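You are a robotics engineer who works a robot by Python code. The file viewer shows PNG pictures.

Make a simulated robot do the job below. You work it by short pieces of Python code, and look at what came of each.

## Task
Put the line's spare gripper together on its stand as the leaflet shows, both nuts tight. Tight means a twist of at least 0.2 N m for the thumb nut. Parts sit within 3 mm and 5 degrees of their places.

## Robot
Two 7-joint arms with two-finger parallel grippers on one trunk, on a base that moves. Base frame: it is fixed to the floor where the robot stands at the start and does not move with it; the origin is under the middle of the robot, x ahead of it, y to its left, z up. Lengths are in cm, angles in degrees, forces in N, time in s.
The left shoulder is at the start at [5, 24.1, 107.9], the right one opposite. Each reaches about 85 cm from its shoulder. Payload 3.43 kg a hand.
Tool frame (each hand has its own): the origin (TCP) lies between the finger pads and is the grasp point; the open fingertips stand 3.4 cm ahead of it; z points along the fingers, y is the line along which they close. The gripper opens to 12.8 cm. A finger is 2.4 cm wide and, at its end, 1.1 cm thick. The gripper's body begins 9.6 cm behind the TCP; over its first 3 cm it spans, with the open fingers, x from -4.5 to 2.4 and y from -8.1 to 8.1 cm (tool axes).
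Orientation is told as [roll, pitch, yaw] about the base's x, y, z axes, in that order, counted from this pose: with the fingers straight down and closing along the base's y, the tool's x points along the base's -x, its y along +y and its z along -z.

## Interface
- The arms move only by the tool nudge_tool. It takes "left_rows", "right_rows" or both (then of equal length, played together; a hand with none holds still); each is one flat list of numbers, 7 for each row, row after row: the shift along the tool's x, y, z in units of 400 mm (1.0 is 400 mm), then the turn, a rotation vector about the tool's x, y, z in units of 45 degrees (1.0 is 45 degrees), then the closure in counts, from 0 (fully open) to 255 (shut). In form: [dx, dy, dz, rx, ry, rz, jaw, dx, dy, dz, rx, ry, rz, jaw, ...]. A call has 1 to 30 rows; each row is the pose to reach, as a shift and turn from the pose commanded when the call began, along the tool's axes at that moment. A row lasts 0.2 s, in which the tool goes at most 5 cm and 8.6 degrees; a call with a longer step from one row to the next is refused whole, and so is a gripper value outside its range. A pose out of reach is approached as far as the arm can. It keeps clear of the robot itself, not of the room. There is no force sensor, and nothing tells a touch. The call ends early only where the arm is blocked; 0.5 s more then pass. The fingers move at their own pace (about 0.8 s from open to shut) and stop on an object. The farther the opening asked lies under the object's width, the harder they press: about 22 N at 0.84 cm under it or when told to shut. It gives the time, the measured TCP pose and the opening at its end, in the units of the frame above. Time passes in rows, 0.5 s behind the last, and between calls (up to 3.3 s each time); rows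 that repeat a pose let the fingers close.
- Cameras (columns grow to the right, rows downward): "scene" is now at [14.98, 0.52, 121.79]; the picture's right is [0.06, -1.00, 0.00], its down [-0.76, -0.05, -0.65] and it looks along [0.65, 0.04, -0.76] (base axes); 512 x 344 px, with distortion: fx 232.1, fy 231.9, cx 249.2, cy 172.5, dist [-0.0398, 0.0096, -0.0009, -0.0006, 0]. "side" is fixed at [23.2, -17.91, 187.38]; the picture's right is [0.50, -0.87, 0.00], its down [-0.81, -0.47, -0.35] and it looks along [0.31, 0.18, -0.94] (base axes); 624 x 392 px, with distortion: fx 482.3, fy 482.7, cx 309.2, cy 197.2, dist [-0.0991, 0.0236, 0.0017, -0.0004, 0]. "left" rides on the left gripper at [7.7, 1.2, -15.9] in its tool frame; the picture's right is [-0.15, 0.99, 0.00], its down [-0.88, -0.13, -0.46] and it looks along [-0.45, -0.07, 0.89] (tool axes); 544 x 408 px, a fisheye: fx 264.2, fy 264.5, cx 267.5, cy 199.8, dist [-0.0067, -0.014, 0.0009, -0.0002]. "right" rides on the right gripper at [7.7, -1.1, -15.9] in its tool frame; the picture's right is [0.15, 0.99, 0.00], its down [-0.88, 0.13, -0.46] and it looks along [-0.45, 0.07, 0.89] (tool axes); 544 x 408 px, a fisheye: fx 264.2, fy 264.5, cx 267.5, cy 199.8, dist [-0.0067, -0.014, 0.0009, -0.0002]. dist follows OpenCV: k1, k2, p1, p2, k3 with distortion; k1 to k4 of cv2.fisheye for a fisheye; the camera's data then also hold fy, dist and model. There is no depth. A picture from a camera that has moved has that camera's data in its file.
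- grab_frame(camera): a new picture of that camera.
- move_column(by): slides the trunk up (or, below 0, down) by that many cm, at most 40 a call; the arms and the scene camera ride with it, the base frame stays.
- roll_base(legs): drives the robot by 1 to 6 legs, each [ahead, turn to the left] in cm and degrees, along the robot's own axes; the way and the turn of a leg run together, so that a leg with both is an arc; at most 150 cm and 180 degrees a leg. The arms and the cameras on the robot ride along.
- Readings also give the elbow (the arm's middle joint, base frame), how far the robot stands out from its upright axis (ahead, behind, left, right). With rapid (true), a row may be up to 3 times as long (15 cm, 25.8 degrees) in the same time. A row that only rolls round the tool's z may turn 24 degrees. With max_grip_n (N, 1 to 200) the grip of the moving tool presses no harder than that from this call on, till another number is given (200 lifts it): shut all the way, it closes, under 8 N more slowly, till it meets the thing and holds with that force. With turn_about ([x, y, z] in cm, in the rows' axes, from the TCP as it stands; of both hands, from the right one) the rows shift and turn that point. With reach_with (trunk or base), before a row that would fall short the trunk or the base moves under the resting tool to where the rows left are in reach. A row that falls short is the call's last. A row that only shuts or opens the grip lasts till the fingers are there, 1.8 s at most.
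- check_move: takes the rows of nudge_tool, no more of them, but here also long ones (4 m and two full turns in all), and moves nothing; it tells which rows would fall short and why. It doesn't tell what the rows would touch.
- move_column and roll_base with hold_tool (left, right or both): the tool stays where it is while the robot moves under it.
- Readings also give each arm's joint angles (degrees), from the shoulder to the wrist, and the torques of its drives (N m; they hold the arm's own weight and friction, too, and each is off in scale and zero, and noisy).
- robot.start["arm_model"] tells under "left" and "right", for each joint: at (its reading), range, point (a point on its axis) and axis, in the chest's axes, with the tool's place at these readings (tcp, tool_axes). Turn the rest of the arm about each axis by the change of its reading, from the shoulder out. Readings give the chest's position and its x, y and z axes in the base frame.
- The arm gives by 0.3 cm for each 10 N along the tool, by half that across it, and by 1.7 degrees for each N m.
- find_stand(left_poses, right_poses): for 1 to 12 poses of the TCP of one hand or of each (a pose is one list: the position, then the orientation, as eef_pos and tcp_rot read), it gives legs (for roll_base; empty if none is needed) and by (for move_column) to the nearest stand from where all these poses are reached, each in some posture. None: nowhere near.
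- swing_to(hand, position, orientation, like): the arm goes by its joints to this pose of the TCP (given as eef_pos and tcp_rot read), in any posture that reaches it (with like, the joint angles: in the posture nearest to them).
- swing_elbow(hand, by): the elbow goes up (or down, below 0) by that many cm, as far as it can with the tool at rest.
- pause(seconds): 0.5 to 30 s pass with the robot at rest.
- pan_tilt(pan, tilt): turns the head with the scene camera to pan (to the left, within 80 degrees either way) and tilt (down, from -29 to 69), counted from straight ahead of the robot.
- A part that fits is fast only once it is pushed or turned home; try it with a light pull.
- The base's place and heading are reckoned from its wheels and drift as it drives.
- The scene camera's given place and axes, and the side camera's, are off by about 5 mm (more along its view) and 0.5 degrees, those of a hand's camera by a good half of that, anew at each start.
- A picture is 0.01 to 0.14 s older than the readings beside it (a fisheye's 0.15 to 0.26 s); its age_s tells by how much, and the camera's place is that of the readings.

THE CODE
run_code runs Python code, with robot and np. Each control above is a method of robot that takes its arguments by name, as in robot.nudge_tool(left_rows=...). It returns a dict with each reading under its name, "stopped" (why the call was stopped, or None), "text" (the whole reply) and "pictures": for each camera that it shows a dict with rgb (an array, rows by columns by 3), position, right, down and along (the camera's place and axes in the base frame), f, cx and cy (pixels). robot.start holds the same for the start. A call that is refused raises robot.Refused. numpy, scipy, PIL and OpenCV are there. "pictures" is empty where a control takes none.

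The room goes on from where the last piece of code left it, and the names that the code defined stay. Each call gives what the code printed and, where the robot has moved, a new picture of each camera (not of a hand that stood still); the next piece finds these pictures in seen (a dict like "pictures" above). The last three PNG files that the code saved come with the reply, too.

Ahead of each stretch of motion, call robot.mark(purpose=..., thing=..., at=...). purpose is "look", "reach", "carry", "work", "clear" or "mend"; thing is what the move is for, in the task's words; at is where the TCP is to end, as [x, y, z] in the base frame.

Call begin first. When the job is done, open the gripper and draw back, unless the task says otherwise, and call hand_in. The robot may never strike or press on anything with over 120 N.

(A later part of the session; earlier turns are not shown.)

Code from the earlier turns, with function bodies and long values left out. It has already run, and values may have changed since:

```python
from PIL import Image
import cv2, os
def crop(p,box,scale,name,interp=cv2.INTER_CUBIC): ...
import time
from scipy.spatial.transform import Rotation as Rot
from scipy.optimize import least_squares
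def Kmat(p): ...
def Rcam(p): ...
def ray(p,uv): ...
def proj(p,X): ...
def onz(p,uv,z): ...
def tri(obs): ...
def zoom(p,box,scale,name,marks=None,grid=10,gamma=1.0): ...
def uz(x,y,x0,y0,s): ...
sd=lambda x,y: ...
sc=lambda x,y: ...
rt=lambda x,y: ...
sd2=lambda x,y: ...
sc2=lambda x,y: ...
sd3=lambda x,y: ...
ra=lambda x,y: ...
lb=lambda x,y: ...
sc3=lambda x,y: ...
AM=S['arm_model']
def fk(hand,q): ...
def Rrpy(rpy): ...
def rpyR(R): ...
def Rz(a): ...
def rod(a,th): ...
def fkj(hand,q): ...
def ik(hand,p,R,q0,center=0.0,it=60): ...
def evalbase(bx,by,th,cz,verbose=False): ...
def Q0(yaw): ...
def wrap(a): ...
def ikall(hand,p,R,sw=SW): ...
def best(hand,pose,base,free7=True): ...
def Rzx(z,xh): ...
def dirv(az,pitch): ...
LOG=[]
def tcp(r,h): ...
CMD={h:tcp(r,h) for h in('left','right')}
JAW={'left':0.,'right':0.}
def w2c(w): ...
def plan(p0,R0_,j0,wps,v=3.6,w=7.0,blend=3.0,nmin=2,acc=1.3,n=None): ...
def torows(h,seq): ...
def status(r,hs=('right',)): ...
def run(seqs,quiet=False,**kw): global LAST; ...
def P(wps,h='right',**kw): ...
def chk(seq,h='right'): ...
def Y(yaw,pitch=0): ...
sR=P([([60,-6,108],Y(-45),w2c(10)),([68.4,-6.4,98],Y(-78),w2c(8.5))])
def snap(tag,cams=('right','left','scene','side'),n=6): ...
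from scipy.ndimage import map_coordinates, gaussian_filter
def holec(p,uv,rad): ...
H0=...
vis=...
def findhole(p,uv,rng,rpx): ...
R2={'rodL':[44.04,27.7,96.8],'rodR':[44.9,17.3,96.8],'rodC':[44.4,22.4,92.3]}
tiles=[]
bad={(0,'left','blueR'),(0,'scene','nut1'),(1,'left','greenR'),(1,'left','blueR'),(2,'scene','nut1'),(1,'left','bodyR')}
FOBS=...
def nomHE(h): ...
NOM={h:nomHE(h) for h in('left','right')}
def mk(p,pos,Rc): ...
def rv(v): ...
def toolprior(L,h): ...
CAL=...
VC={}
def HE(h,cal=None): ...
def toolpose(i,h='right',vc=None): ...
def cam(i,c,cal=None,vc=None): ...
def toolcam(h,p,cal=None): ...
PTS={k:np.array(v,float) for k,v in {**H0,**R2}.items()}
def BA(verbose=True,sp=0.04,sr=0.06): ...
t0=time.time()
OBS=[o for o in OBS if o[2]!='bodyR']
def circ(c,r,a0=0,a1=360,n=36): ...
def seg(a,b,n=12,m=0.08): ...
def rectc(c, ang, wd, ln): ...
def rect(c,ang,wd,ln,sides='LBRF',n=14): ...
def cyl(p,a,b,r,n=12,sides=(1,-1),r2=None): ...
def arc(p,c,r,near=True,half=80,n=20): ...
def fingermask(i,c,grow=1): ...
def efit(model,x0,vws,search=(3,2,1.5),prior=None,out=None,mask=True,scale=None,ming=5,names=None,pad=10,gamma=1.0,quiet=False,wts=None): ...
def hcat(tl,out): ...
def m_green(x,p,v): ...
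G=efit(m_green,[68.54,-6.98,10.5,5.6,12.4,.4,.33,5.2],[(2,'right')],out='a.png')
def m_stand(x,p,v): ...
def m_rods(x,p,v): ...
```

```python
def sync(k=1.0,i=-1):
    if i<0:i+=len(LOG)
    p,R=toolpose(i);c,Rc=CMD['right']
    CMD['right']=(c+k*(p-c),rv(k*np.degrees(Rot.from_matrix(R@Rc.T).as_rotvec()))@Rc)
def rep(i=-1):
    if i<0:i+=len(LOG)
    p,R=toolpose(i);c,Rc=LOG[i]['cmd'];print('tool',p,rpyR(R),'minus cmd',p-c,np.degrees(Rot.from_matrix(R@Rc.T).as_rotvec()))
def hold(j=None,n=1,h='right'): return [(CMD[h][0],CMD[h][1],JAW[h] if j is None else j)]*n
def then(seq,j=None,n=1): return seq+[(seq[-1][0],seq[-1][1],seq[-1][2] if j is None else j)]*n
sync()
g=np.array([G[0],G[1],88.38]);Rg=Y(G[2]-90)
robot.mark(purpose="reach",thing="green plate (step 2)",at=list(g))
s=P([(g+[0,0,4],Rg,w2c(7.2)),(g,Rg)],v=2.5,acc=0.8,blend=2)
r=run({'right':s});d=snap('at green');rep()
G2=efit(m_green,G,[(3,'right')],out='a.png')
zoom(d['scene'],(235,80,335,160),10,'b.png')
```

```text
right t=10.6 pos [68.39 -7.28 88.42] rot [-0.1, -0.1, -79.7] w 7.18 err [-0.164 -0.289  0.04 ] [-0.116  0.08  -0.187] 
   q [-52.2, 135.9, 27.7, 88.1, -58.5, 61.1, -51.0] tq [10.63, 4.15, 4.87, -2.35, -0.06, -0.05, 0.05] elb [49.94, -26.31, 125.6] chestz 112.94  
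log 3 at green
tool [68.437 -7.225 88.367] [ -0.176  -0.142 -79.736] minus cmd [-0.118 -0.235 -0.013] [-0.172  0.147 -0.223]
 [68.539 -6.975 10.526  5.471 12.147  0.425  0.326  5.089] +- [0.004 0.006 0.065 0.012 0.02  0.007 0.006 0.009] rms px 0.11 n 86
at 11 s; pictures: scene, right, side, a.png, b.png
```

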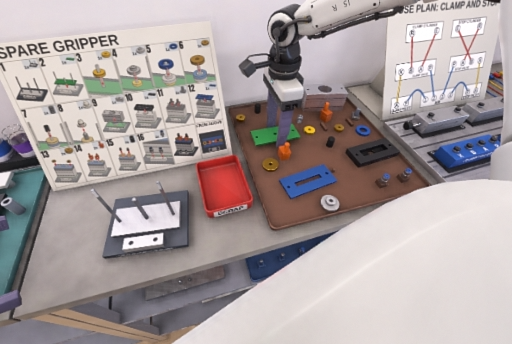

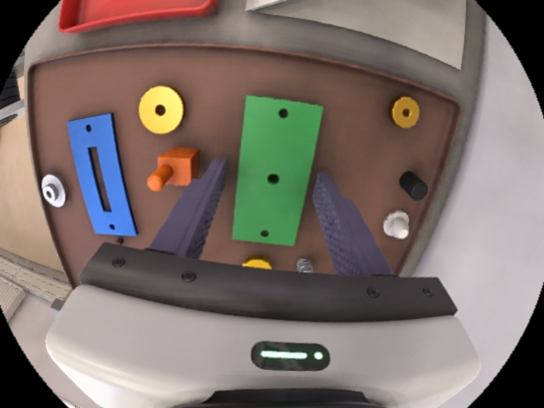

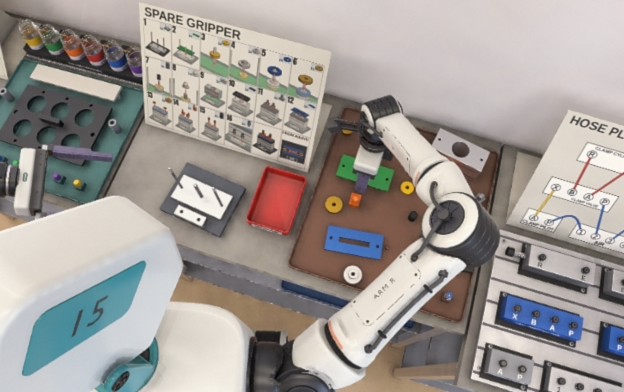

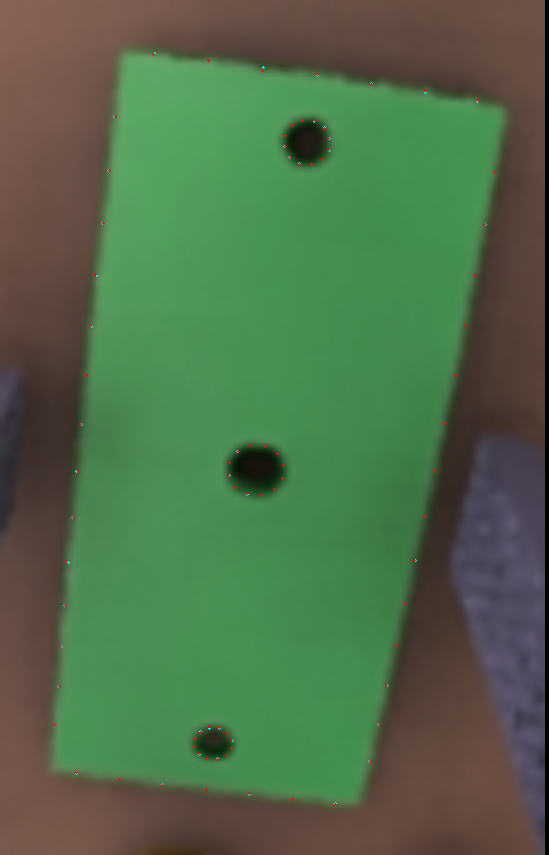

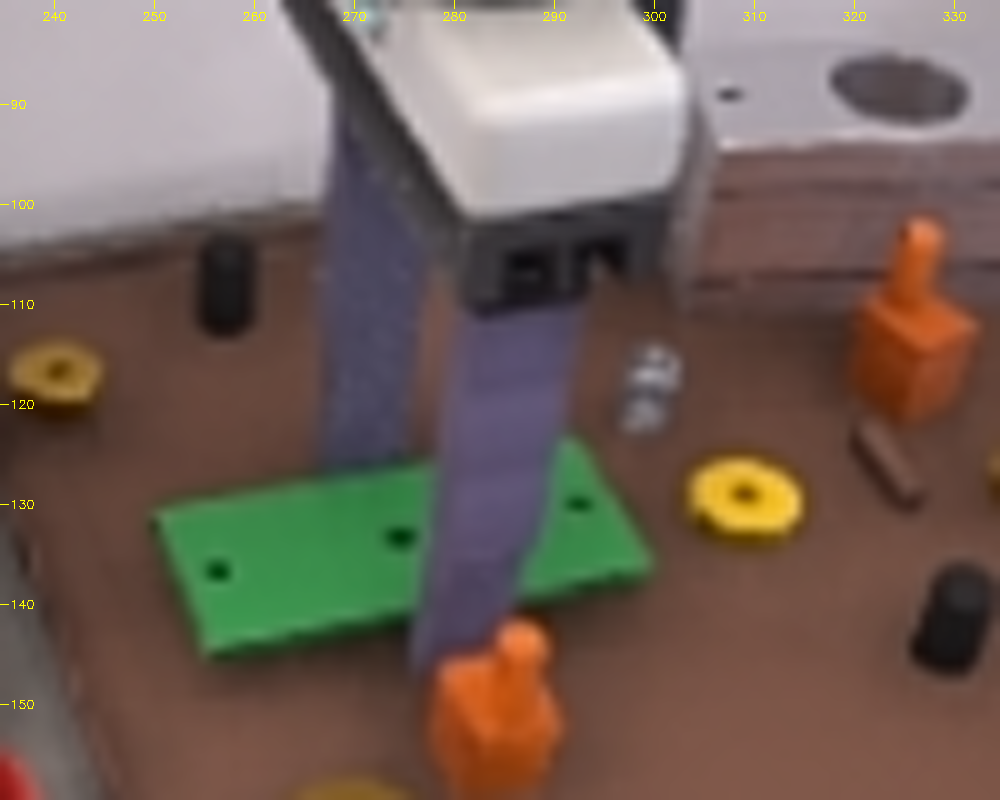

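```python
g_=robot.grab_frame(camera='right');print(g_['text']);print(g_.keys(),g_['pictures']['right']['age_s'],g_['pictures']['right']['position'],LOG[3]['right']['position'],LOG[3]['right']['age_s'])
d=snap('at green rest');rep()
G2=efit(m_green,G,[(4,'right')],out='a.png')
```

```text
taken
dict_keys(['stopped', 'text', 'taken', 'pictures']) 0.203 [ 66.02   0.24 104.29] [ 66.02   0.24 104.29] 0.203
log 4 at green rest
tool [68.437 -7.225 88.367] [ -0.176  -0.142 -79.736] minus cmd [-0.118 -0.235 -0.013] [-0.172  0.147 -0.223]
 [68.539 -6.975 10.523  5.47  12.147  0.426  0.326  5.088] +- [0.004 0.006 0.065 0.011 0.02  0.007 0.006 0.009] rms px 0.11 n 86
at 11 s; pictures: a.png
```

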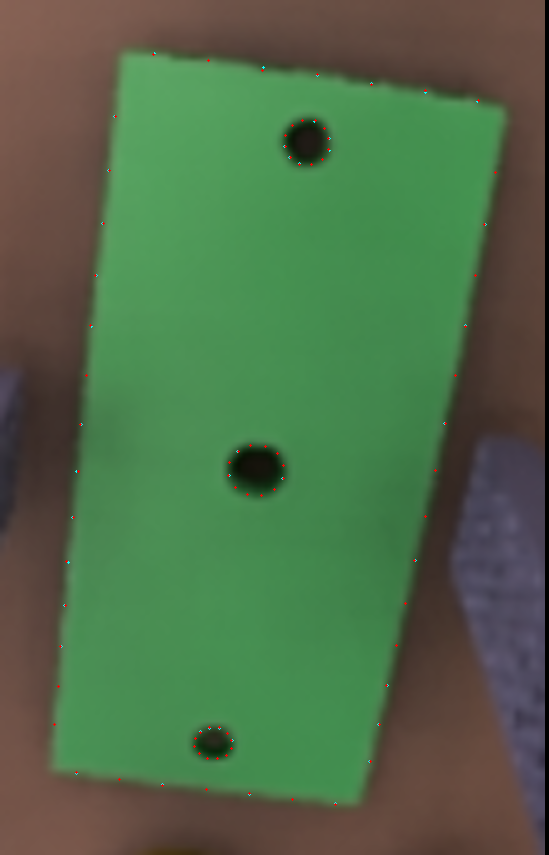

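```python
LAST=robot.pause(seconds=0.5);status(LAST)
LOG.pop();LOG.pop()
d=snap('at green rest');rep()
G2=efit(m_green,G,[(3,'right')],out='a.png')
```

```text
right t=11.1 pos [68.38 -7.26 88.47] rot [-0.1, -0.1, -79.7] w 7.18 err [-0.174 -0.269  0.09 ] [-0.116  0.08  -0.187] 
   q [-52.1, 135.9, 27.7, 88.2, -58.5, 61.1, -51.0] tq [10.56, 3.5, 4.99, -2.38, 0.0, 0.06, 0.0] elb [49.87, -26.54, 125.79] chestz 112.94  
log 3 at green rest
tool [68.427 -7.207 88.416] [ -0.148  -0.131 -79.703] minus cmd [-0.127 -0.217  0.036] [-0.155  0.122 -0.19 ]
 [68.608 -7.137 10.533  5.593 12.406  0.425  0.336  5.199] +- [0.004 0.006 0.064 0.011 0.022 0.009 0.006 0.009] rms px 0.12 n 86
at 11 s; pictures: scene, side, a.png
```

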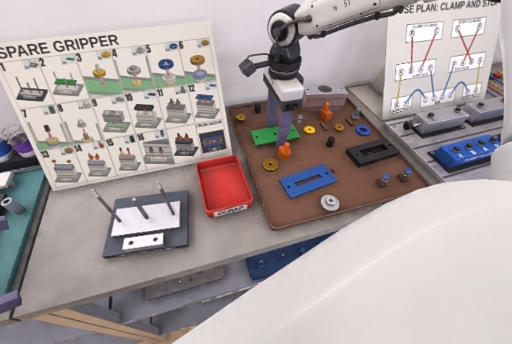

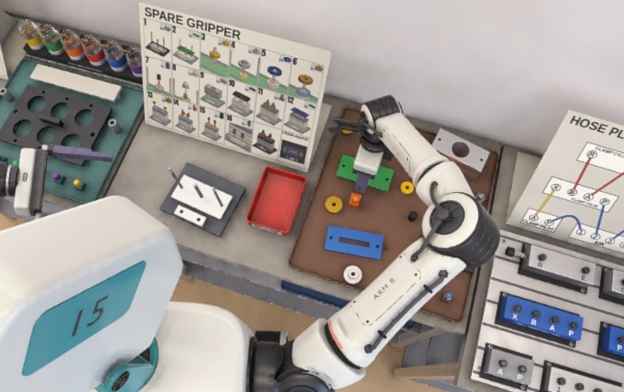

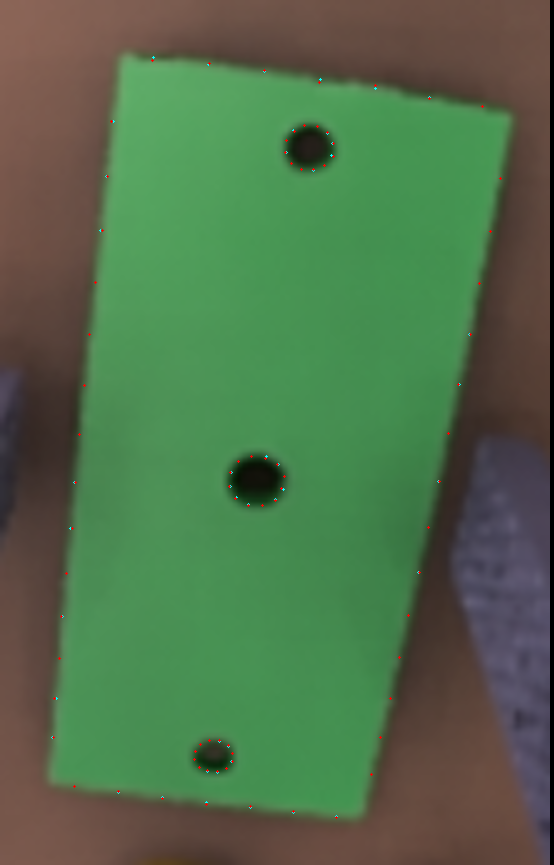

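```python
def addholes(i,c,names,rng=3,r=0.33,sig=0.25):
    if i<0:i+=len(LOG)
    p=cam(i,c)
    for k in names:
        uv=proj(p,PTS[k]);dist=np.linalg.norm(PTS[k]-p['position'])
        cc,con=findhole(p,uv,rng,(r+0.08*(k in('greenC','gold','yellow','piston','portL','portR')))*p['f']/dist)
        print(i,c,k,(cc-uv).round(2),round(con))
        if np.linalg.norm(cc-uv)<rng: OBS.append((i,c,k,cc,sig))
addholes(3,'right',['greenL','greenC','greenR','blueL','blueR','gold','nut1'])
SC=np.array([44.945,22.2,0]);SA=4.75
c=CMD['right'][0]+[0.17,0.03,-0.02]
robot.mark(purpose="reach",thing="green plate (step 2)",at=list(c))
run({'right':[(c,Y(-79.4),JAW['right']),(c,Y(-79.4),255)]})
hv=SC+[0,0,101.3]
robot.mark(purpose="carry",thing="green plate (step 2)",at=list(hv))
s=P([(c+[0,0,7],),([57,1,101.5],),(hv+[0,0,1.2],Y(SA-90)),(hv,)],blend=3)
r=run({'right':then(s,n=2)});d=snap('green over rods');rep()
zoom(d['right'],(180,60,380,290),5,'a.png');zoom(d['left'],(200,0,360,190),6,'b.png')
```

```text
3 right greenL [0.03 2.05] 122
3 right greenC [0.06 1.9 ] 121
3 right greenR [0.14 1.52] 103
3 right blueL [0.22 1.76] 171
3 right blueR [0.27 1.5 ] 176
3 right gold [-0.06  1.95] 194
3 right nut1 [-0.22  2.05] 118
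right t=12.5 pos [68.36 -7.17 88.19] rot [-0.1, 0.0, -79.5] w 5.52 err [-0.364 -0.209 -0.17 ] [-0.018  0.098 -0.1  ] 
   q [-52.5, 135.9, 27.9, 87.7, -58.5, 61.1, -51.6] tq [10.25, 3.78, 5.03, -2.67, 0.02, 0.06, 0.01] elb [49.92, -26.14, 125.57] chestz 112.94  
right t=15.4 pos [ 51.05  11.17 101.73] rot [0.1, 0.2, -82.4] w 5.52 err [  6.105 -11.03    0.43 ] [ 0.21  -0.078  2.85 ] 
   q [-65.9, 146.6, 82.3, 101.3, -69.4, 91.6, -2.3] tq [10.83, -0.2, 6.13, -1.76, 0.01, -0.1, -0.03] elb [51.93, -18.96, 123.58] chestz 112.88  
log 4 green over rods
tool [ 51.002  11.238 101.72 ] [  0.092   0.151 -82.364] minus cmd [  6.057 -10.962   0.42 ] [ 0.16  -0.075  2.886]
at 15 s; pictures: scene, right, side, a.png, b.png
```

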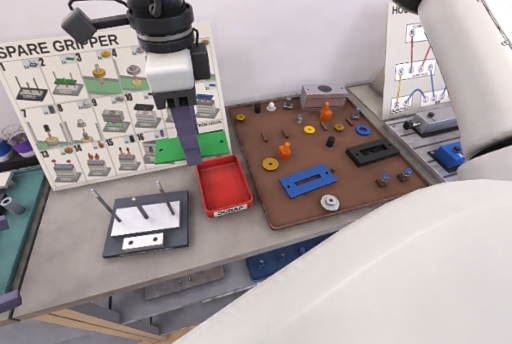

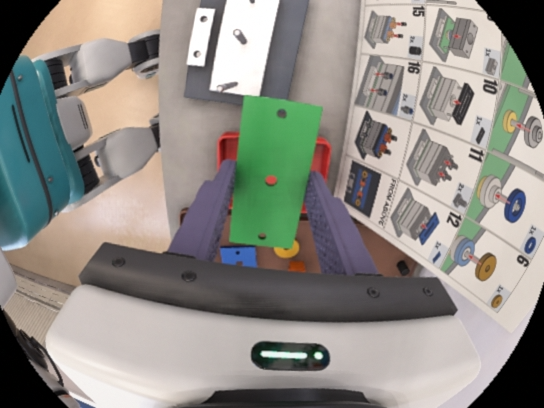

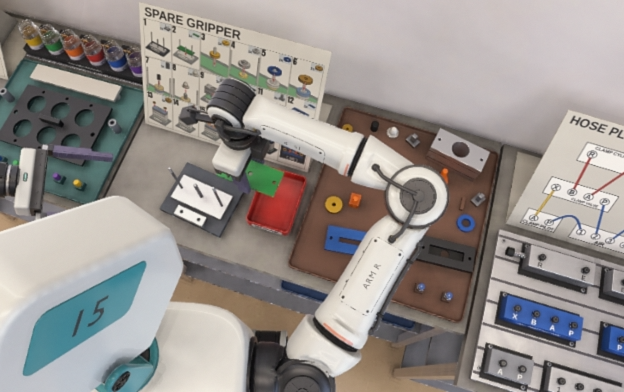

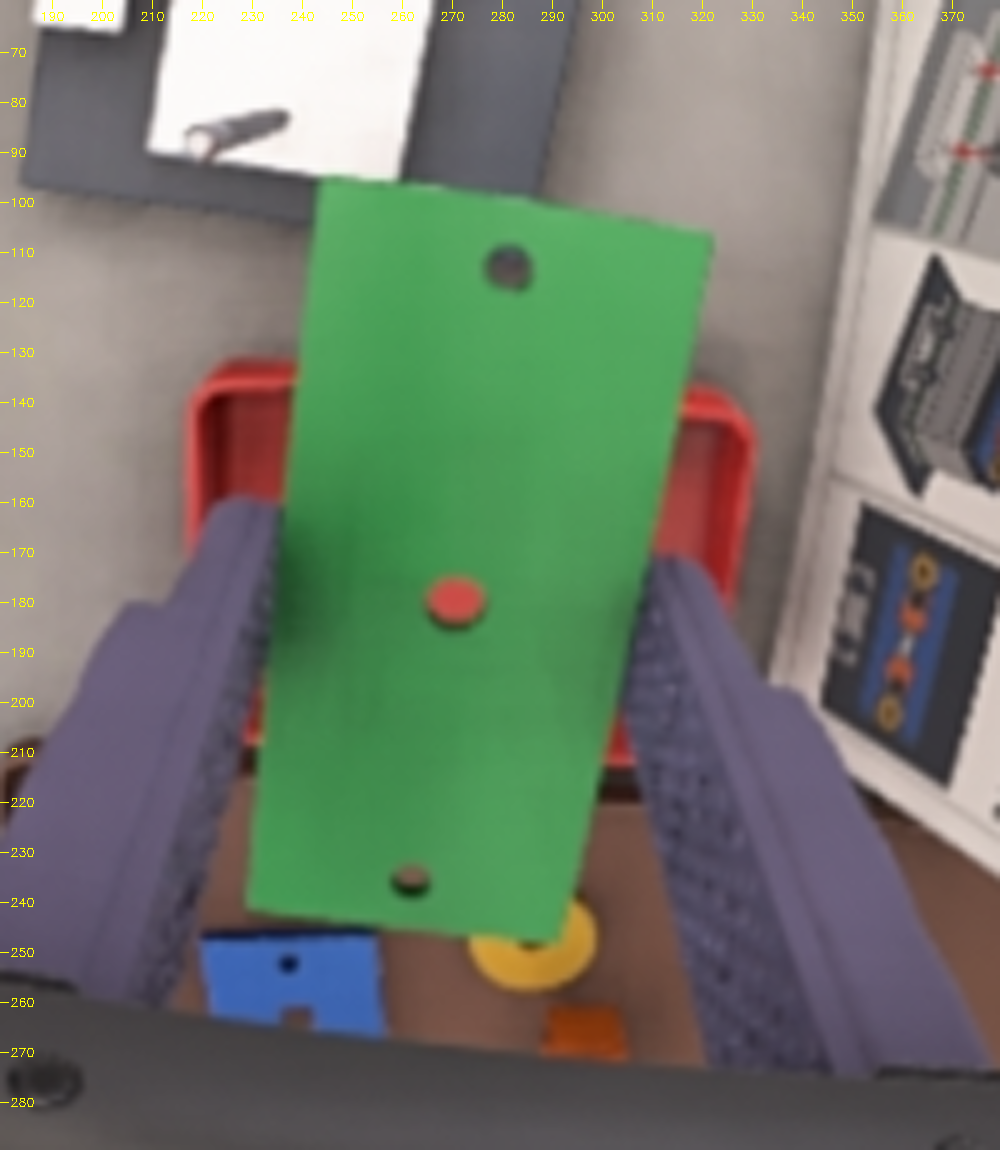

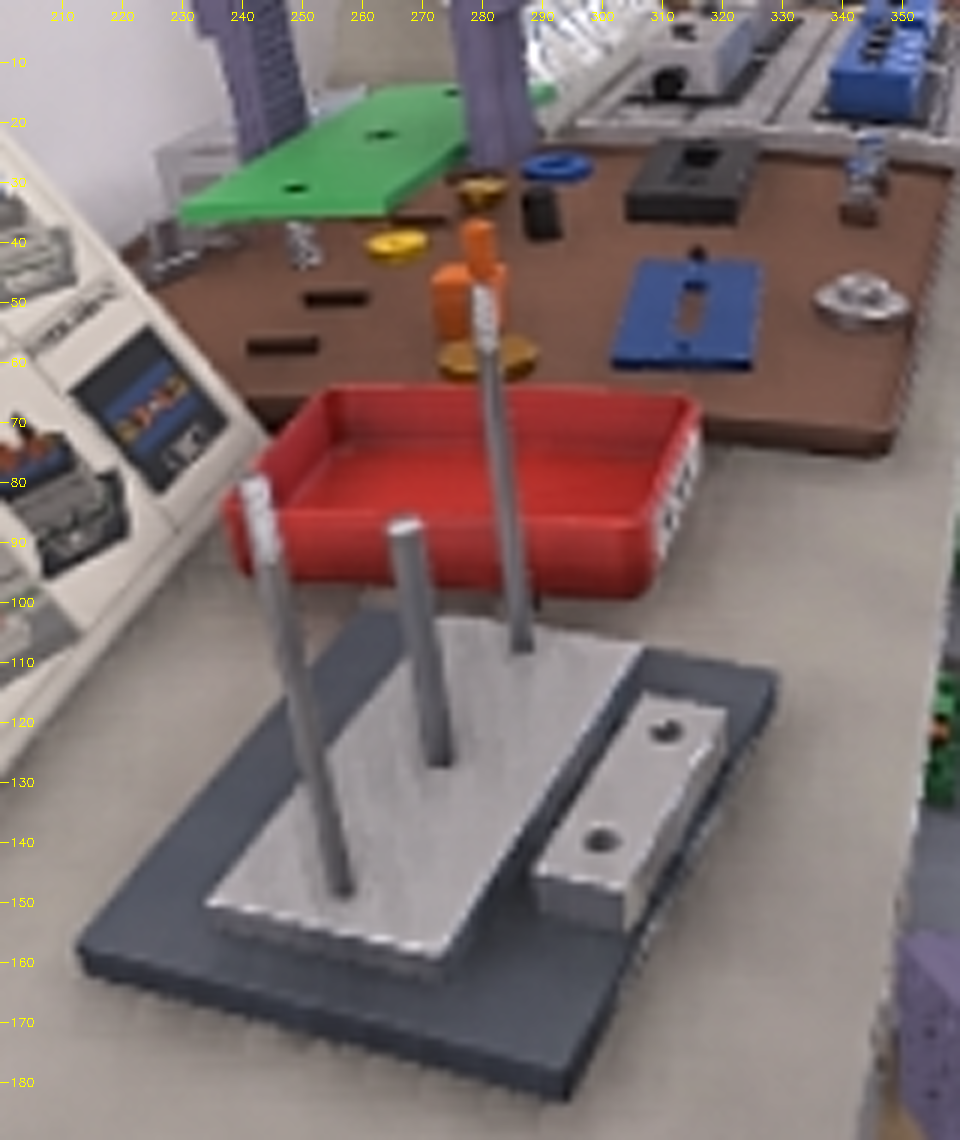

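```python
print(LAST['text'])
sync()
s=P([(hv+[0,0,1.2],Y(SA-90)),(hv,)],blend=3)
c_=chk(s);print(c_)
BASE=(6.97,1.78,28.41,112.93)
def sols(pos,R,base=None):
    bx,by,th,cz=base or BASE
    Q,E,m=ikall('right',Rz(-th)@(np.array(pos)-[bx,by,cz]),Rz(-th)@R)
    ok=(m>0)&(Q[:,5]>0); return Q[ok],(E@Rz(th).T+[bx,by,cz])[ok],m[ok]
for pos in ([51,11.2,101.7],[47,-20,104.5],[52,-12,104],[46.3,-15.5,88],[52,-35,89]):
    Q,E,m=sols(pos,Y(-85));print(pos)
    for q,e,mm in list(zip(Q,E,m))[::2]: print('   ',q.round(0),e.round(0),round(mm))
```

```text
time: 15.4
left_eef_pos: [33.46, 39.75, 95.6]
left_tcp_rot: [-0.9, 64.9, 124.3]
left_gripper_width: 12.8
left_joint angles: [75.2, 80.2, -87.1, 108.4, -29.8, 53.7, -84.7]
left_joint torques: [5.73, 1.65, 8.07, 1.07, 0.76, -0.19, -0.04]
left_elbow: [-8.55, 55.41, 111.14]
right_eef_pos: [51.05, 11.17, 101.73]
right_tcp_rot: [0.1, 0.2, -82.4]
right_gripper_width: 5.52
right_joint angles: [-65.9, 146.6, 82.3, 101.3, -69.4, 91.6, -2.3]
right_joint torques: [10.83, -0.2, 6.13, -1.76, 0.01, -0.1, -0.03]
right_elbow: [51.93, -18.96, 123.58]
right hand out of reach, approached as far as the arm can: row 12 (row 12: joint 1, 2 at its end (1 is at the shoulder); short by 3.6 cm and 1.0 degrees)
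right joints allow a turn about the tool's z of: [170.0, -170.0]
trunk travel left (down, up): [-30.0, 10.1]
robot x, y, heading: [7.03, 2.13, 28.1]
stands out: [50.1, 28.0, 60.3, 45.7]
chest position: [7.0, 1.77, 112.88]
chest axes: [[0.8794, 0.476, 0.0003], [-0.476, 0.8794, 0.0001], [-0.0002, -0.0002, 1.0]]
head pan, tilt: [-33.1, 50.0]
6 rows: right hand would fall short: row 1, 2, 3, 4, 5, 6 (row 1: joint 1, 2 at its end (1 is at the shoulder); short by 1.0 cm and 0.0 degrees; another posture of the arm reaches the last pose; with reach_with the robot looks for a place from which the rows are in reach)
{'stopped': None, 'text': 'right hand would fall short: row 1, 2, 3, 4, 5, 6 (row 1: joint 1, 2 at its end (1 is at the shoulder); short by 1.0 cm and 0.0 degrees; another posture of the arm reaches the last pose; with reach_with the robot looks for a place from which the rows are in reach)', 'right hand would fall short': 'row 1, 2, 3, 4, 5, 6 (row 1: joint 1, 2 at its end (1 is at the shoulder); short by 1.0 cm and 0.0 degrees; another posture of the arm reaches the last pose; with reach_with the robot looks for a place from which the rows are in reach)', 'pictures': {}}
[51, 11.2, 101.7]
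    [ 149.   13. -146.  101.  -31.   61.  -25.] [ 41. -14. 138.] 1
    [ 145.   18. -140.  101.  -38.   65.  -19.] [ 43. -15. 137.] 7
    [ 141.   22. -133.  101.  -45.   69.  -14.] [ 45. -17. 135.] 14
    [ 135.   26. -126.  101.  -52.   74.  -10.] [ 47. -18. 132.] 21
    [ 129.   29. -118.  101.  -57.   79.   -6.] [ 49. -18. 130.] 29
    [ 123.   32. -109.  101.  -63.   84.   -3.] [ 50. -19. 127.] 31
    [ 116.   33. -100.  101.  -68.   90.   -0.] [ 52. -19. 124.] 25
    [109.  34. -91. 101. -73.  96.   2.] [ 53. -19. 122.] 19
    [101.  33. -82. 101. -77. 102.   3.] [ 53. -18. 119.] 13
    [ 94.  32. -73. 101. -82. 108.   5.] [ 54. -17. 116.] 7
    [ 88.  30. -64. 101. -87. 115.   5.] [ 54. -16. 113.] 0
[47, -20, 104.5]
    [ 167.  -22.  128.  132.   27.   61. -132.] [ 25.  -5. 141.] 1
    [ 26. 141. -18. 132. -44.  74. -53.] [ 25. -39. 135.] 6
    [ 29. 135. -16. 132. -48.  79. -47.] [ 26. -41. 133.] 12
    [ 32. 128. -15. 132. -52.  85. -43.] [ 27. -43. 130.] 12
    [ 35. 121. -14. 132. -55.  91. -38.] [ 29. -44. 127.] 12
    [ 39. 114. -14. 132. -58.  97. -34.] [ 31. -45. 123.] 12
    [ 45. 107. -16. 132. -61. 103. -30.] [ 33. -45. 120.] 12
    [ 55. 100. -22. 132. -63. 110. -27.] [ 35. -45. 117.] 5
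[52, -12, 104]
    [ 165.   68. -145.  122.  -62.   94.  -24.] [ 41. -40. 125.] 2
    [ 150.   73. -127.  122.  -65.  100.  -21.] [ 42. -40. 121.] 15
    [ 127.   76. -100.  122.  -68.  107.  -18.] [ 44. -39. 118.] 8
    [ 99.  75. -69. 122. -71. 113. -15.] [ 45. -38. 115.] 2
    [  2. 145.   1. 122. -39.  66. -47.] [ 32. -32. 138.] 2
    [  1. 138.   5. 122. -45.  71. -41.] [ 34. -35. 136.] 9
    [  0. 131.  10. 122. -50.  76. -36.] [ 36. -36. 134.] 16
    [ -2. 124.  16. 122. -54.  82. -31.] [ 37. -38. 131.] 22
    [ -7. 118.  24. 122. -59.  88. -28.] [ 39. -39. 128.] 22
    [-15. 112.  35. 122. -62.  94. -24.] [ 41. -40. 125.] 21
    [-30. 107.  53. 122. -65. 100. -21.] [ 42. -40. 121.] 15
    [-53. 104.  80. 122. -68. 107. -18.] [ 44. -39. 118.] 8
[46.3, -15.5, 88]
    [-50.  85.  47. 142. -94.  91. -18.] [ 38. -44. 111.] 2
    [-19.  79.  20. 142. -96.  99. -19.] [ 37. -44. 107.] 2
    [-10.  72.  14. 142. -99. 106. -20.] [ 37. -43. 103.] 2
    [  -6.   64.   13.  142. -101.  114.  -21.] [ 37. -42. 100.] 1
    [ 141.  -19.  143.  142.   73.   38. -158.] [ 36.   0. 135.] 2
    [ 145.  -13.  147.  142.   67.   31. -153.] [ 36.  -3. 137.] 0
    [-12. 142. -15. 142. -70.  34. -26.] [ 38. -31. 136.] 2
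    [ -9. 135. -14. 142. -76.  41. -23.] [ 38. -34. 134.] 2
    [ -7. 127. -13. 142. -80.  49. -20.] [ 38. -37. 131.] 2
    [ -4. 120. -13. 142. -83.  57. -19.] [ 38. -39. 128.] 2
    [  0. 113. -13. 142. -85.  64. -18.] [ 38. -41. 125.] 2
    [  6. 106. -16. 142. -88.  72. -18.] [ 38. -43. 121.] 2
    [ 18.  99. -25. 142. -90.  79. -18.] [ 38. -44. 117.] 2
    [ 78.  93. -82. 142. -93.  87. -18.] [ 38. -44. 113.] 2
[52, -35, 89]
    [ 162.   28.  124.  119.   -0.   28. -127.] [ 38. -27. 138.] 8
    [ 169.   31.  125.  119.  -17.   29. -112.] [ 37. -30. 138.] 1
    [-59.  59.  72. 119. -99. 105. -67.] [ 25. -47. 105.] 7
    [ -47.   57.   66.  119. -104.  112.  -68.] [ 26. -46. 102.] 3
    [ 141.   15.  117.  119.   48.   39. -167.] [ 45. -16. 135.] 5
    [ 147.   18.  120.  119.   38.   34. -159.] [ 43. -19. 137.] 13
    [ 153.   22.  122.  119.   24.   31. -148.] [ 41. -22. 138.] 17
    [ 159.   26.  124.  119.    8.   29. -134.] [ 39. -25. 138.] 11
    [  -4.  145.  -54.  119.  -31.   32. -100.] [ 35. -33. 137.] 2
    [  2. 141. -54. 119. -43.  36. -90.] [ 33. -35. 136.] 6
    [ 10. 137. -55. 119. -53.  42. -82.] [ 31. -38. 134.] 10
    [ 18. 133. -56. 119. -61.  48. -77.] [ 30. -40. 132.] 14
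    [ 27. 129. -59. 119. -67.  54. -73.] [ 28. -43. 130.] 18
    [ 36. 126. -62. 119. -72.  60. -70.] [ 27. -44. 127.] 21
    [ 47. 123. -67. 119. -77.  67. -68.] [ 26. -46. 124.] 24
    [ 59. 120. -73. 119. -82.  74. -67.] [ 26. -47. 121.] 25
    [ 73. 119. -81. 119. -86.  81. -66.] [ 25. -48. 117.] 25
    [ 87. 118. -89. 119. -90.  88. -65.] [ 25. -48. 114.] 25
    [101. 119. -97. 119. -93.  95. -66.] [ 25. -48. 110.] 20
    [ 115.  120. -105.  119.  -97.  102.  -66.] [ 25. -47. 107.] 13
    [ 128.  122. -112.  119. -102.  109.  -68.] [ 26. -46. 103.] 6
at 15 s; pictures: scene, side
```

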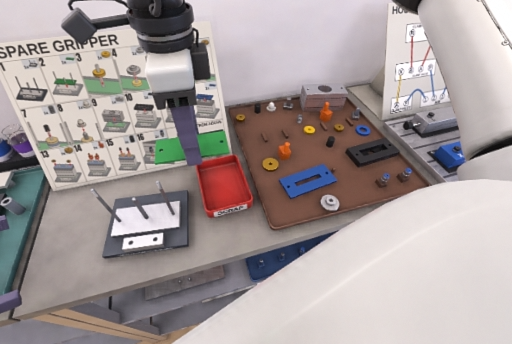

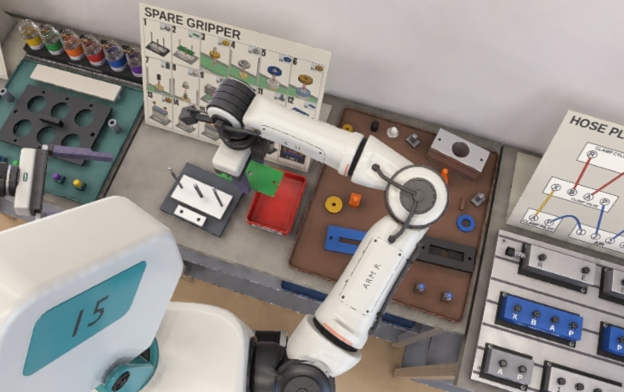

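```python
RG=np.array(AM['right']['range'])
def simik(q,seq,base=None,sub=4,W=np.ones(7),verbose=False):
    bx,by,th,cz=base or BASE;q=np.array(q,float);out=[]
    t,Rc,_,_=fkj('right',q);prev=(t,Rc)
    for p,R,j in seq:
        p=Rz(-th)@(p-[bx,by,cz]);R=Rz(-th)@R;dv=Rot.from_matrix(R@prev[1].T).as_rotvec()
        for k in range(1,sub+1):
            pk=prev[0]+(p-prev[0])*k/sub;Rk=Rot.from_rotvec(dv*k/sub).as_matrix()@prev[1]
            for it in range(3):
                t,Rc,pts,J=fkj('right',q);e=np.r_[pk-t,20*Rot.from_matrix(Rk@Rc.T).as_rotvec()]
                Jw=J*W;dq=W*np.degrees(Jw.T@np.linalg.solve(Jw@Jw.T+0.05*np.eye(6),e));q=np.clip(q+dq,RG[:,0],RG[:,1])
        prev=(p,R);t,Rc,pts,J=fkj('right',q);out.append((q.copy(),np.linalg.norm(p-t),Rz(th)@pts[3]+[bx,by,cz]))
    return out
o=simik(LOG[1]['r']['right_joint angles'],sR);print(o[-1],LOG[2]['r']['right_joint angles'])
o=simik(LOG[2]['r']['right_joint angles'],plan(*toolpose(2),0,[toolpose(3)]));print(o[-1],LOG[3]['r']['right_joint angles'])
B2=(6.97,1.78,28.41,119.0)
for pos in ([48,-15,104],[50,-15,104],[50,-13,104],[50,-17,104]):
    q0=LAST['right_joint angles'];o=simik(q0,plan(CMD['right'][0]+[0,0,6.07],CMD['right'][1],0,[(pos,Y(-85))]),B2);qa=o[-1][0]
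    Q,E,m=sols(pos,Y(-85),B2);i=np.argmin(np.abs(Q[:,0]-105)+np.abs(Q[:,2]+85));qb=Q[i]
    path=np.array([Rz(B2[2])@fkj('right',qa+(qb-qa)*t)[0]+[B2[0],B2[1],B2[3]] for t in np.linspace(0,1,11)])
    print(pos,qa.round(0),qb.round(0),'dev',(path-pos).min(0),(path-pos).max(0))
```

```text
(array([-37.871, 145.557,  17.218,  85.285, -41.552,  66.466, -61.202]), np.float64(1.4182619010293955e-10), array([ 46.262, -23.768, 132.2  ])) [-43.1, 136.9, 31.3, 84.8, -54.4, 73.8, -54.4]
(array([-52.406, 135.703,  28.305,  87.86 , -58.803,  61.575, -50.993]), np.float64(1.4087091921447381e-10), array([ 49.687, -26.378, 125.472])) [-52.1, 135.9, 27.7, 88.2, -58.5, 61.1, -51.0]
[48, -15, 104] [-60.  92.  81. 136. -75. 103. -17.] [ 64.  88. -43. 136. -75. 105. -17.] dev [-0.039 -0.76  -0.114] [0.067 0.004 0.047]
[50, -15, 104] [-61.  93.  80. 132. -76. 103. -20.] [ 74.  86. -54. 132. -77. 106. -20.] dev [-0.092 -1.379 -0.244] [0.111 0.004 0.097]
[50, -13, 104] [-62.  97.  80. 131. -76. 101. -17.] [110.  83. -91. 131. -76. 102. -17.] dev [-0.331 -2.816 -0.779] [0.344 0.049 0.189]
[50, -17, 104] [-60.  89.  80. 132. -77. 105. -24.] [ 144.   91. -123.  132.  -77.  105.  -24.] dev [-0.008 -0.16  -0.014] [0.122 0.34  0.213]
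at 15 s; pictures: none, as the robot has not moved
```

```python
LAST=robot.pause(seconds=0.5);LOG.pop();d=snap('green short of stand')
robot.mark(purpose="mend",thing="green plate (change the arm's posture to reach the stand)",at=[50,-13,104])
LAST=robot.move_column(by=6,hold_tool='left');status(LAST,('left','right'))
CMD['right']=(CMD['right'][0]+[0,0,6],CMD['right'][1]);BASE=(6.97,1.78,28.41,118.93)
s=P([([50,-13,104],Y(-85.25))]);c_=chk(s)
if 'every row' in c_['text']:
    r=run({'right':s})
    qa=np.array(r['right_joint angles']);pos=np.array([50,-13,104.])
    Q,E,m=sols(pos,Y(-85.25));i=np.argmin(np.abs(Q[:,0]-110)+np.abs(Q[:,2]+90));qb=Q[i]
    path=np.array([Rz(BASE[2])@fkj('right',qa+(qb-qa)*t)[0]+[BASE[0],BASE[1],BASE[3]] for t in np.linspace(0,1,11)])
    print(qa,qb.round(0),'dev',(path-pos).min(0),(path-pos).max(0))
```

```text
log 4 green short of stand
left t=17.5 pos [33.49 39.75 95.61] rot [-0.8, 64.9, 124.4] w 12.8 err [-0.01 -0.05  0.01] [ 0.275 -0.222  0.125] 
   q [70.3, 77.4, -91.6, 104.7, -27.1, 50.3, -94.9] tq [6.58, 3.13, 8.06, 1.73, 0.63, 0.24, 0.0] elb [-7.09, 55.34, 115.8] chestz 118.66  
right t=17.5 pos [ 51.    11.23 107.67] rot [0.1, 0.1, -82.3] w 5.52 err [-0.002 -0.008  5.95 ] [-0.049 -0.015  0.064] 
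   q [-66.2, 146.6, 83.0, 101.3, -69.5, 92.2, -2.2] tq [10.75, 0.11, 6.6, -2.22, 0.06, 0.08, -0.01] elb [51.98, -18.74, 129.39] chestz 118.66  
9 rows: every row is in reach
right t=19.6 pos [ 50.1  -12.95 104.  ] rot [-0.1, 0.0, -85.1] w 5.52 err [0.1  0.05 0.  ] [-0.008  0.1    0.15 ] 
   q [-37.1, 99.0, 53.3, 131.3, -74.1, 97.1, -17.7] tq [4.6, 6.71, 5.08, -1.41, -0.05, 0.06, 0.06] elb [41.39, -41.09, 123.44] chestz 118.98  
[-37.1  99.   53.3 131.3 -74.1  97.1 -17.7] [110.  83. -92. 131. -76. 102. -16.] dev [-0.373 -2.574 -0.89 ] [0.262 0.053 0.025]
at 20 s; pictures: scene, right, side
```

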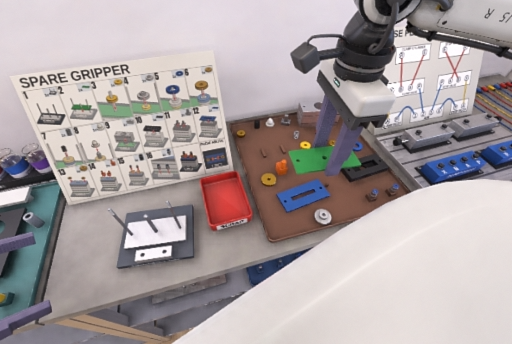

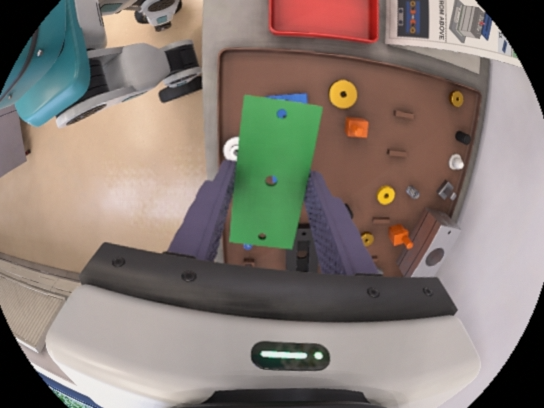

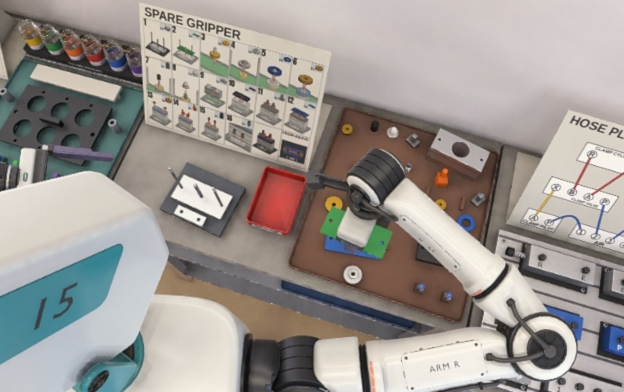

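```python
LAST=robot.swing_to(hand='right',position=[50,-13,104],orientation=[0,0,-85.25],like=[float(v) for v in qb]);print(LAST['text'])
CMD['right']=(np.array([50,-13,104.]),Y(-85.25));status(LAST)
s=P([(hv+[0,0,1.2],Y(SA-90)),(hv,)],blend=3);chk(s)
print(simik(LAST['right_joint angles'],s)[-1])
```

```text
Traceback (most recent call last):
  File "code26", line 2, in <module>
    LAST=robot.swing_to(hand='right',position=[50,-13,104],orientation=[0,0,-85.25],like=[float(v) for v in qb]);print(LAST['text'])
Refused: it found no way there; nothing moved
at 20 s; pictures: scene, side
```

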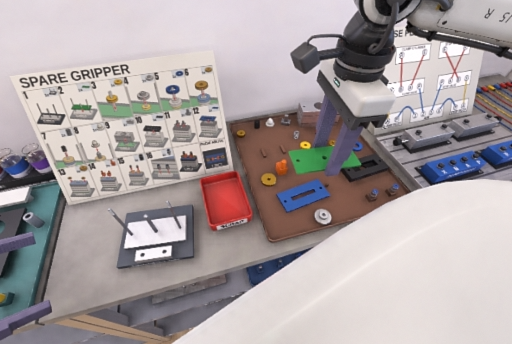

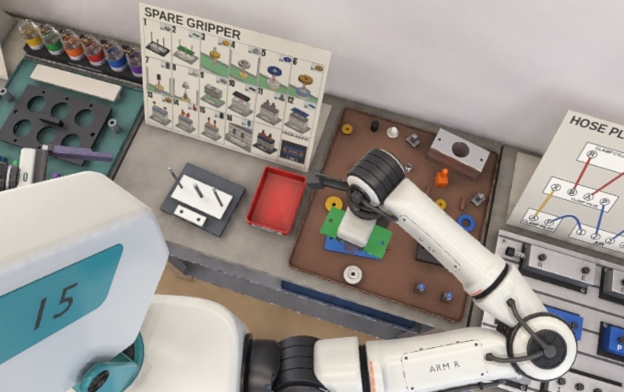

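```python
qa=np.array(LAST['right_joint angles']);done=False
for pos in ([51,-11,104],[51,-8,104],[52,-5,104]):
    pos=np.array(pos,float);Q,E,m=sols(pos,Y(-85.25))
    for q1t in (110,90,125):
        i=np.argmin(np.abs(Q[:,0]-q1t)+np.abs(Q[:,2]+q1t-20));qb=Q[i]
        path=np.array([Rz(BASE[2])@fkj('right',qa+(qb-qa)*t)[0]+[BASE[0],BASE[1],BASE[3]] for t in np.linspace(0,1,11)])
        print(pos,qb.round(0),'box',path.min(0).round(1),path.max(0).round(1))
        try:
            LAST=robot.swing_to(hand='right',position=[float(v) for v in pos],orientation=[0,0,-85.25],like=[float(v) for v in qb]);done=True;break
        except robot.Refused as e: print('  ',e)
    if done: break
if done:
    print(LAST['text']);CMD['right']=(pos,Y(-85.25));status(LAST)
    s=P([(hv+[0,0,1.2],Y(SA-90)),(hv,)],blend=3);chk(s)
    print(simik(LAST['right_joint angles'],s)[-1])
```

```text
[ 51. -11. 104.] [102.  78. -84. 129. -77. 102. -14.] box [ 50.  -15.3 102.7] [ 51. -11. 104.]
   it found no way there; nothing moved
[ 51. -11. 104.] [ 86.  77. -67. 129. -78. 106. -14.] box [ 50.  -15.5 102.9] [ 51. -11. 104.]
   it found no way there; nothing moved
[ 51. -11. 104.] [ 119.   78. -103.  129.  -75.   98.  -15.] box [ 49.9 -15.  102.5] [ 51.  -10.5 104. ]
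   it found no way there; nothing moved
[ 51.  -8. 104.] [109.  72. -93. 127. -76.  99. -10.] box [ 49.8 -14.7 102.2] [ 51.   -7.7 104. ]
   it found no way there; nothing moved
[ 51.  -8. 104.] [ 88.  71. -69. 127. -79. 106.  -9.] box [ 50.  -15.2 102.3] [ 51.  -8. 104.]
   it found no way there; nothing moved
[ 51.  -8. 104.] [ 121.   71. -106.  127.  -74.   95.  -11.] box [ 49.4 -14.5 102.1] [ 51.   -7.2 104. ]
   it found no way there; nothing moved
[ 52.  -5. 104.] [105.  66. -89. 123. -77.  99.  -8.] box [ 50.  -14.6 101.8] [ 52.  -5. 104.]
   it found no way there; nothing moved
[ 52.  -5. 104.] [ 88.  64. -70. 123. -80. 106.  -7.] box [ 50.  -15.1 101.7] [ 52.  -5. 104.]
   it found no way there; nothing moved
[ 52.  -5. 104.] [ 121.   65. -108.  123.  -74.   92.  -10.] box [ 49.5 -14.1 101.7] [ 52.   -3.9 104. ]
   it found no way there; nothing moved
at 20 s; pictures: scene, side
```

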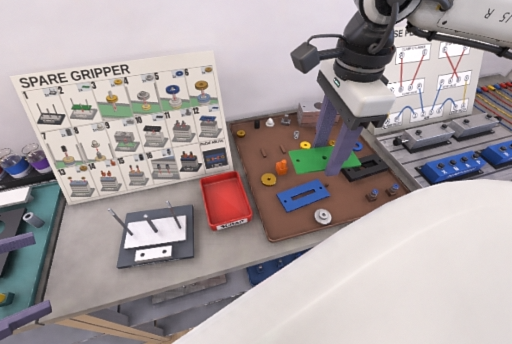

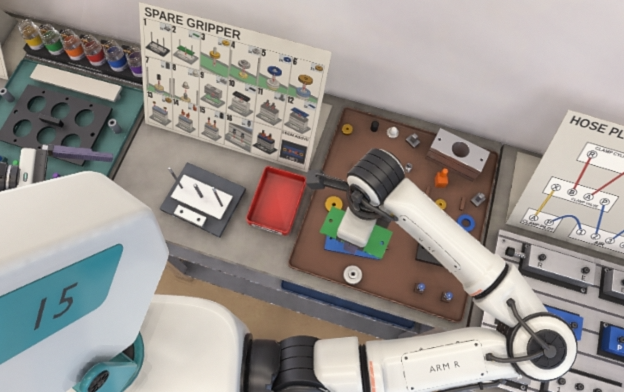

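```python
for pos in ([50,-13,104],[50,-19,103],[50,-21,103]):
    bx,by,th,cz=BASE
    Q,E,m=ikall('right',Rz(-th)@(np.array(pos)-[bx,by,cz]),Rz(-th)@Y(-85.25),np.radians(np.arange(-180,180,4.)))
    ok=(m>0)&(Q[:,5]>0)&(Q[:,1]>70);E=E@Rz(th).T+[bx,by,cz];print(pos)
    for q,e in zip(Q[ok],E[ok]):
        if e[2]<133: print('   ',q.round(0),e.round(0))
Q,E,m=sols([50,-13,104],Y(-85.25));i=np.argmin(np.abs(E[:,2]-131)+(Q[:,1]<90)*99);q=Q[i]
s=P([([50,-21,103],)]);print(q.round(0),simik(q,s)[-1])
Q,E,m=sols([50,-21,103],Y(-85.25));i=np.argmin(np.abs(Q[:,0]-85));q=Q[i]
s=plan(np.array([50,-21,103.]),Y(-85.25),255,[(hv+[0,0,1.2],Y(SA-90)),(hv,)])
for o in simik(q,s): print(o[0].round(0),round(o[1],2),o[2].round(0))
```

```text
[50, -13, 104]
    [ 154.   80. -138.  131.  -73.   95.  -18.] [ 41. -42. 124.]
    [ 136.   82. -119.  131.  -74.   98.  -17.] [ 42. -41. 123.]
    [110.  83. -92. 131. -76. 102. -16.] [ 42. -41. 121.]
    [ 83.  82. -63. 131. -77. 106. -15.] [ 43. -41. 119.]
    [ 65.  80. -43. 131. -78. 109. -15.] [ 43. -40. 117.]
    [ 54.  77. -31. 131. -80. 113. -14.] [ 44. -40. 116.]
    [ -4. 113.  13. 131. -67.  81. -23.] [ 39. -41. 132.]
    [ -6. 110.  17. 131. -68.  84. -22.] [ 39. -41. 130.]
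    [-10. 107.  22. 131. -70.  88. -21.] [ 40. -41. 128.]
    [-16. 103.  30. 131. -72.  91. -20.] [ 41. -42. 126.]
    [-26. 100.  42. 131. -73.  95. -18.] [ 41. -42. 124.]
    [-44.  98.  61. 131. -74.  98. -17.] [ 42. -41. 123.]
[50, -19, 103]
    [-37.  83.  57. 132. -80. 109. -27.] [ 37. -44. 117.]
    [-17.  81.  39. 132. -81. 112. -27.] [ 38. -44. 115.]
    [ 22. 118. -19. 132. -67.  77. -37.] [ 33. -43. 133.]
    [ 24. 115. -19. 132. -68.  80. -35.] [ 33. -44. 131.]
    [ 27. 112. -20. 132. -70.  83. -34.] [ 34. -44. 129.]
    [ 31. 108. -22. 132. -72.  87. -33.] [ 34. -45. 128.]
    [ 36. 105. -25. 132. -73.  90. -32.] [ 35. -45. 126.]
    [ 44. 102. -31. 132. -75.  94. -31.] [ 35. -45. 124.]
    [ 55.  99. -41. 132. -76.  98. -30.] [ 36. -45. 122.]
    [ 76.  96. -60. 132. -77. 101. -29.] [ 36. -45. 120.]
    [110.  96. -92. 132. -79. 105. -28.] [ 37. -45. 119.]
    [ 143.   97. -123.  132.  -80.  109.  -27.] [ 37. -44. 117.]
    [ 163.   99. -141.  132.  -81.  112.  -27.] [ 38. -44. 115.]
[50, -21, 103]
    [-56.  80.  77. 132. -80. 109. -32.] [ 35. -45. 117.]
    [-37.  79.  60. 132. -82. 112. -31.] [ 36. -45. 115.]
    [ 28. 120. -26. 132. -67.  77. -41.] [ 31. -44. 133.]
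    [ 31. 117. -27. 132. -68.  80. -40.] [ 32. -44. 131.]
    [ 35. 114. -29. 132. -70.  83. -38.] [ 32. -45. 129.]
    [ 40. 111. -32. 132. -72.  87. -37.] [ 32. -45. 128.]
    [ 46. 108. -36. 132. -73.  90. -36.] [ 33. -46. 126.]
    [ 55. 105. -42. 132. -75.  94. -35.] [ 33. -46. 124.]
    [ 66. 102. -51. 132. -76.  98. -34.] [ 34. -46. 122.]
    [ 81. 100. -65. 132. -78. 101. -33.] [ 34. -46. 120.]
    [102.  99. -83. 132. -79. 105. -32.] [ 35. -46. 119.]
    [ 124.  100. -103.  132.  -80.  109.  -32.] [ 35. -45. 117.]
    [ 143.  101. -120.  132.  -82.  112.  -31.] [ 36. -45. 115.]
[ -4. 113.  13. 131. -67.  81. -23.] (array([ 34.548, 114.224, -28.781, 131.961, -69.848,  82.798, -38.531]), np.float64(2.0552523131555973e-09), array([ 31.846, -44.773, 129.669]))
[ 81.  98. -65. 133. -77. 102. -30.] 0.0 [ 35. -45. 120.]
[ 81.  93. -64. 133. -77. 102. -24.] 0.0 [ 38. -44. 120.]
[ 82.  85. -64. 134. -78. 103. -17.] 0.0 [ 41. -42. 119.]
[ 82.  78. -64. 133. -78. 104.  -9.] 0.0 [ 44. -39. 119.]
[ 83.  70. -65. 132. -79. 105.  -3.] 0.0 [ 47. -36. 118.]
[ 84.  62. -66. 130. -80. 106.   2.] 0.0 [ 50. -33. 118.]
[ 84.  55. -68. 127. -82. 106.   7.] 0.0 [ 51. -29. 118.]
[ 85.  47. -69. 124. -83. 106.  10.] 0.0 [ 53. -25. 118.]
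[ 86.  41. -71. 119. -84. 106.  13.] 0.0 [ 54. -22. 118.]
[ 87.  34. -72. 115. -86. 106.  14.] 0.0 [ 54. -18. 118.]
[ 87.  28. -73. 109. -87. 105.  15.] 0.0 [ 54. -15. 118.]
[ 88.  22. -74. 103. -88. 105.  15.] 0.0 [ 53. -12. 118.]
[ 89.  16. -76.  97. -90. 104.  14.] 0.0 [ 53.  -9. 119.]
[ 89.  12. -76.  92. -91. 103.  13.] 0.0 [ 52.  -7. 119.]
[ 88.  12. -77.  92. -92. 103.  13.] 0.0 [ 52.  -6. 118.]
at 20 s; pictures: none, as the robot has not moved
```

```python
robot.mark(purpose="mend",thing="green plate (change the arm's posture to reach the stand)",at=[50,-20.5,103])
LAST=robot.swing_elbow(hand='right',by=6);status(LAST)
s=P([([50,-20.5,103],)]);r=run({'right':s})
if r['right_joint angles'][0]>10:
    LAST=robot.swing_elbow(hand='right',by=float(119.0-r['right_elbow'][2]));status(LAST);print(LAST['text'])
s=P([(hv+[0,0,1.2],Y(SA-90)),(hv,)],blend=3);chk(s)
```

```text
right t=20.9 pos [ 50.09 -12.9  104.03] rot [0.1, -0.3, -85.1] w 5.52 err [0.09 0.1  0.03] [-0.291 -0.125  0.15 ] 
   q [-7.7, 109.4, 19.1, 131.2, -68.7, 85.5, -21.6] tq [4.43, 7.04, 5.54, -1.87, -0.05, 0.07, 0.04] elb [39.71, -40.67, 129.39] chestz 118.8  
right t=22.4 pos [ 49.95 -20.43 103.16] rot [0.1, -0.3, -85.1] w 5.52 err [-0.05  0.07  0.16] [-0.291 -0.125  0.15 ] 
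   q [-20.4, 77.6, 44.6, 132.4, -82.7, 115.5, -29.2] tq [3.86, 8.77, 4.71, -0.53, 0.05, -0.03, 0.03] elb [37.01, -44.3, 113.82] chestz 119.23  
15 rows: right hand would fall short: row 11, 12, 13, 14, 15 (row 11: joint 1, 2 at its end (1 is at the shoulder); short by 2.4 cm and 0.0 degrees; another posture of the arm reaches the last pose; with reach_with the robot looks for a place from which the rows are in reach)
at 22 s; pictures: scene, right, side
```

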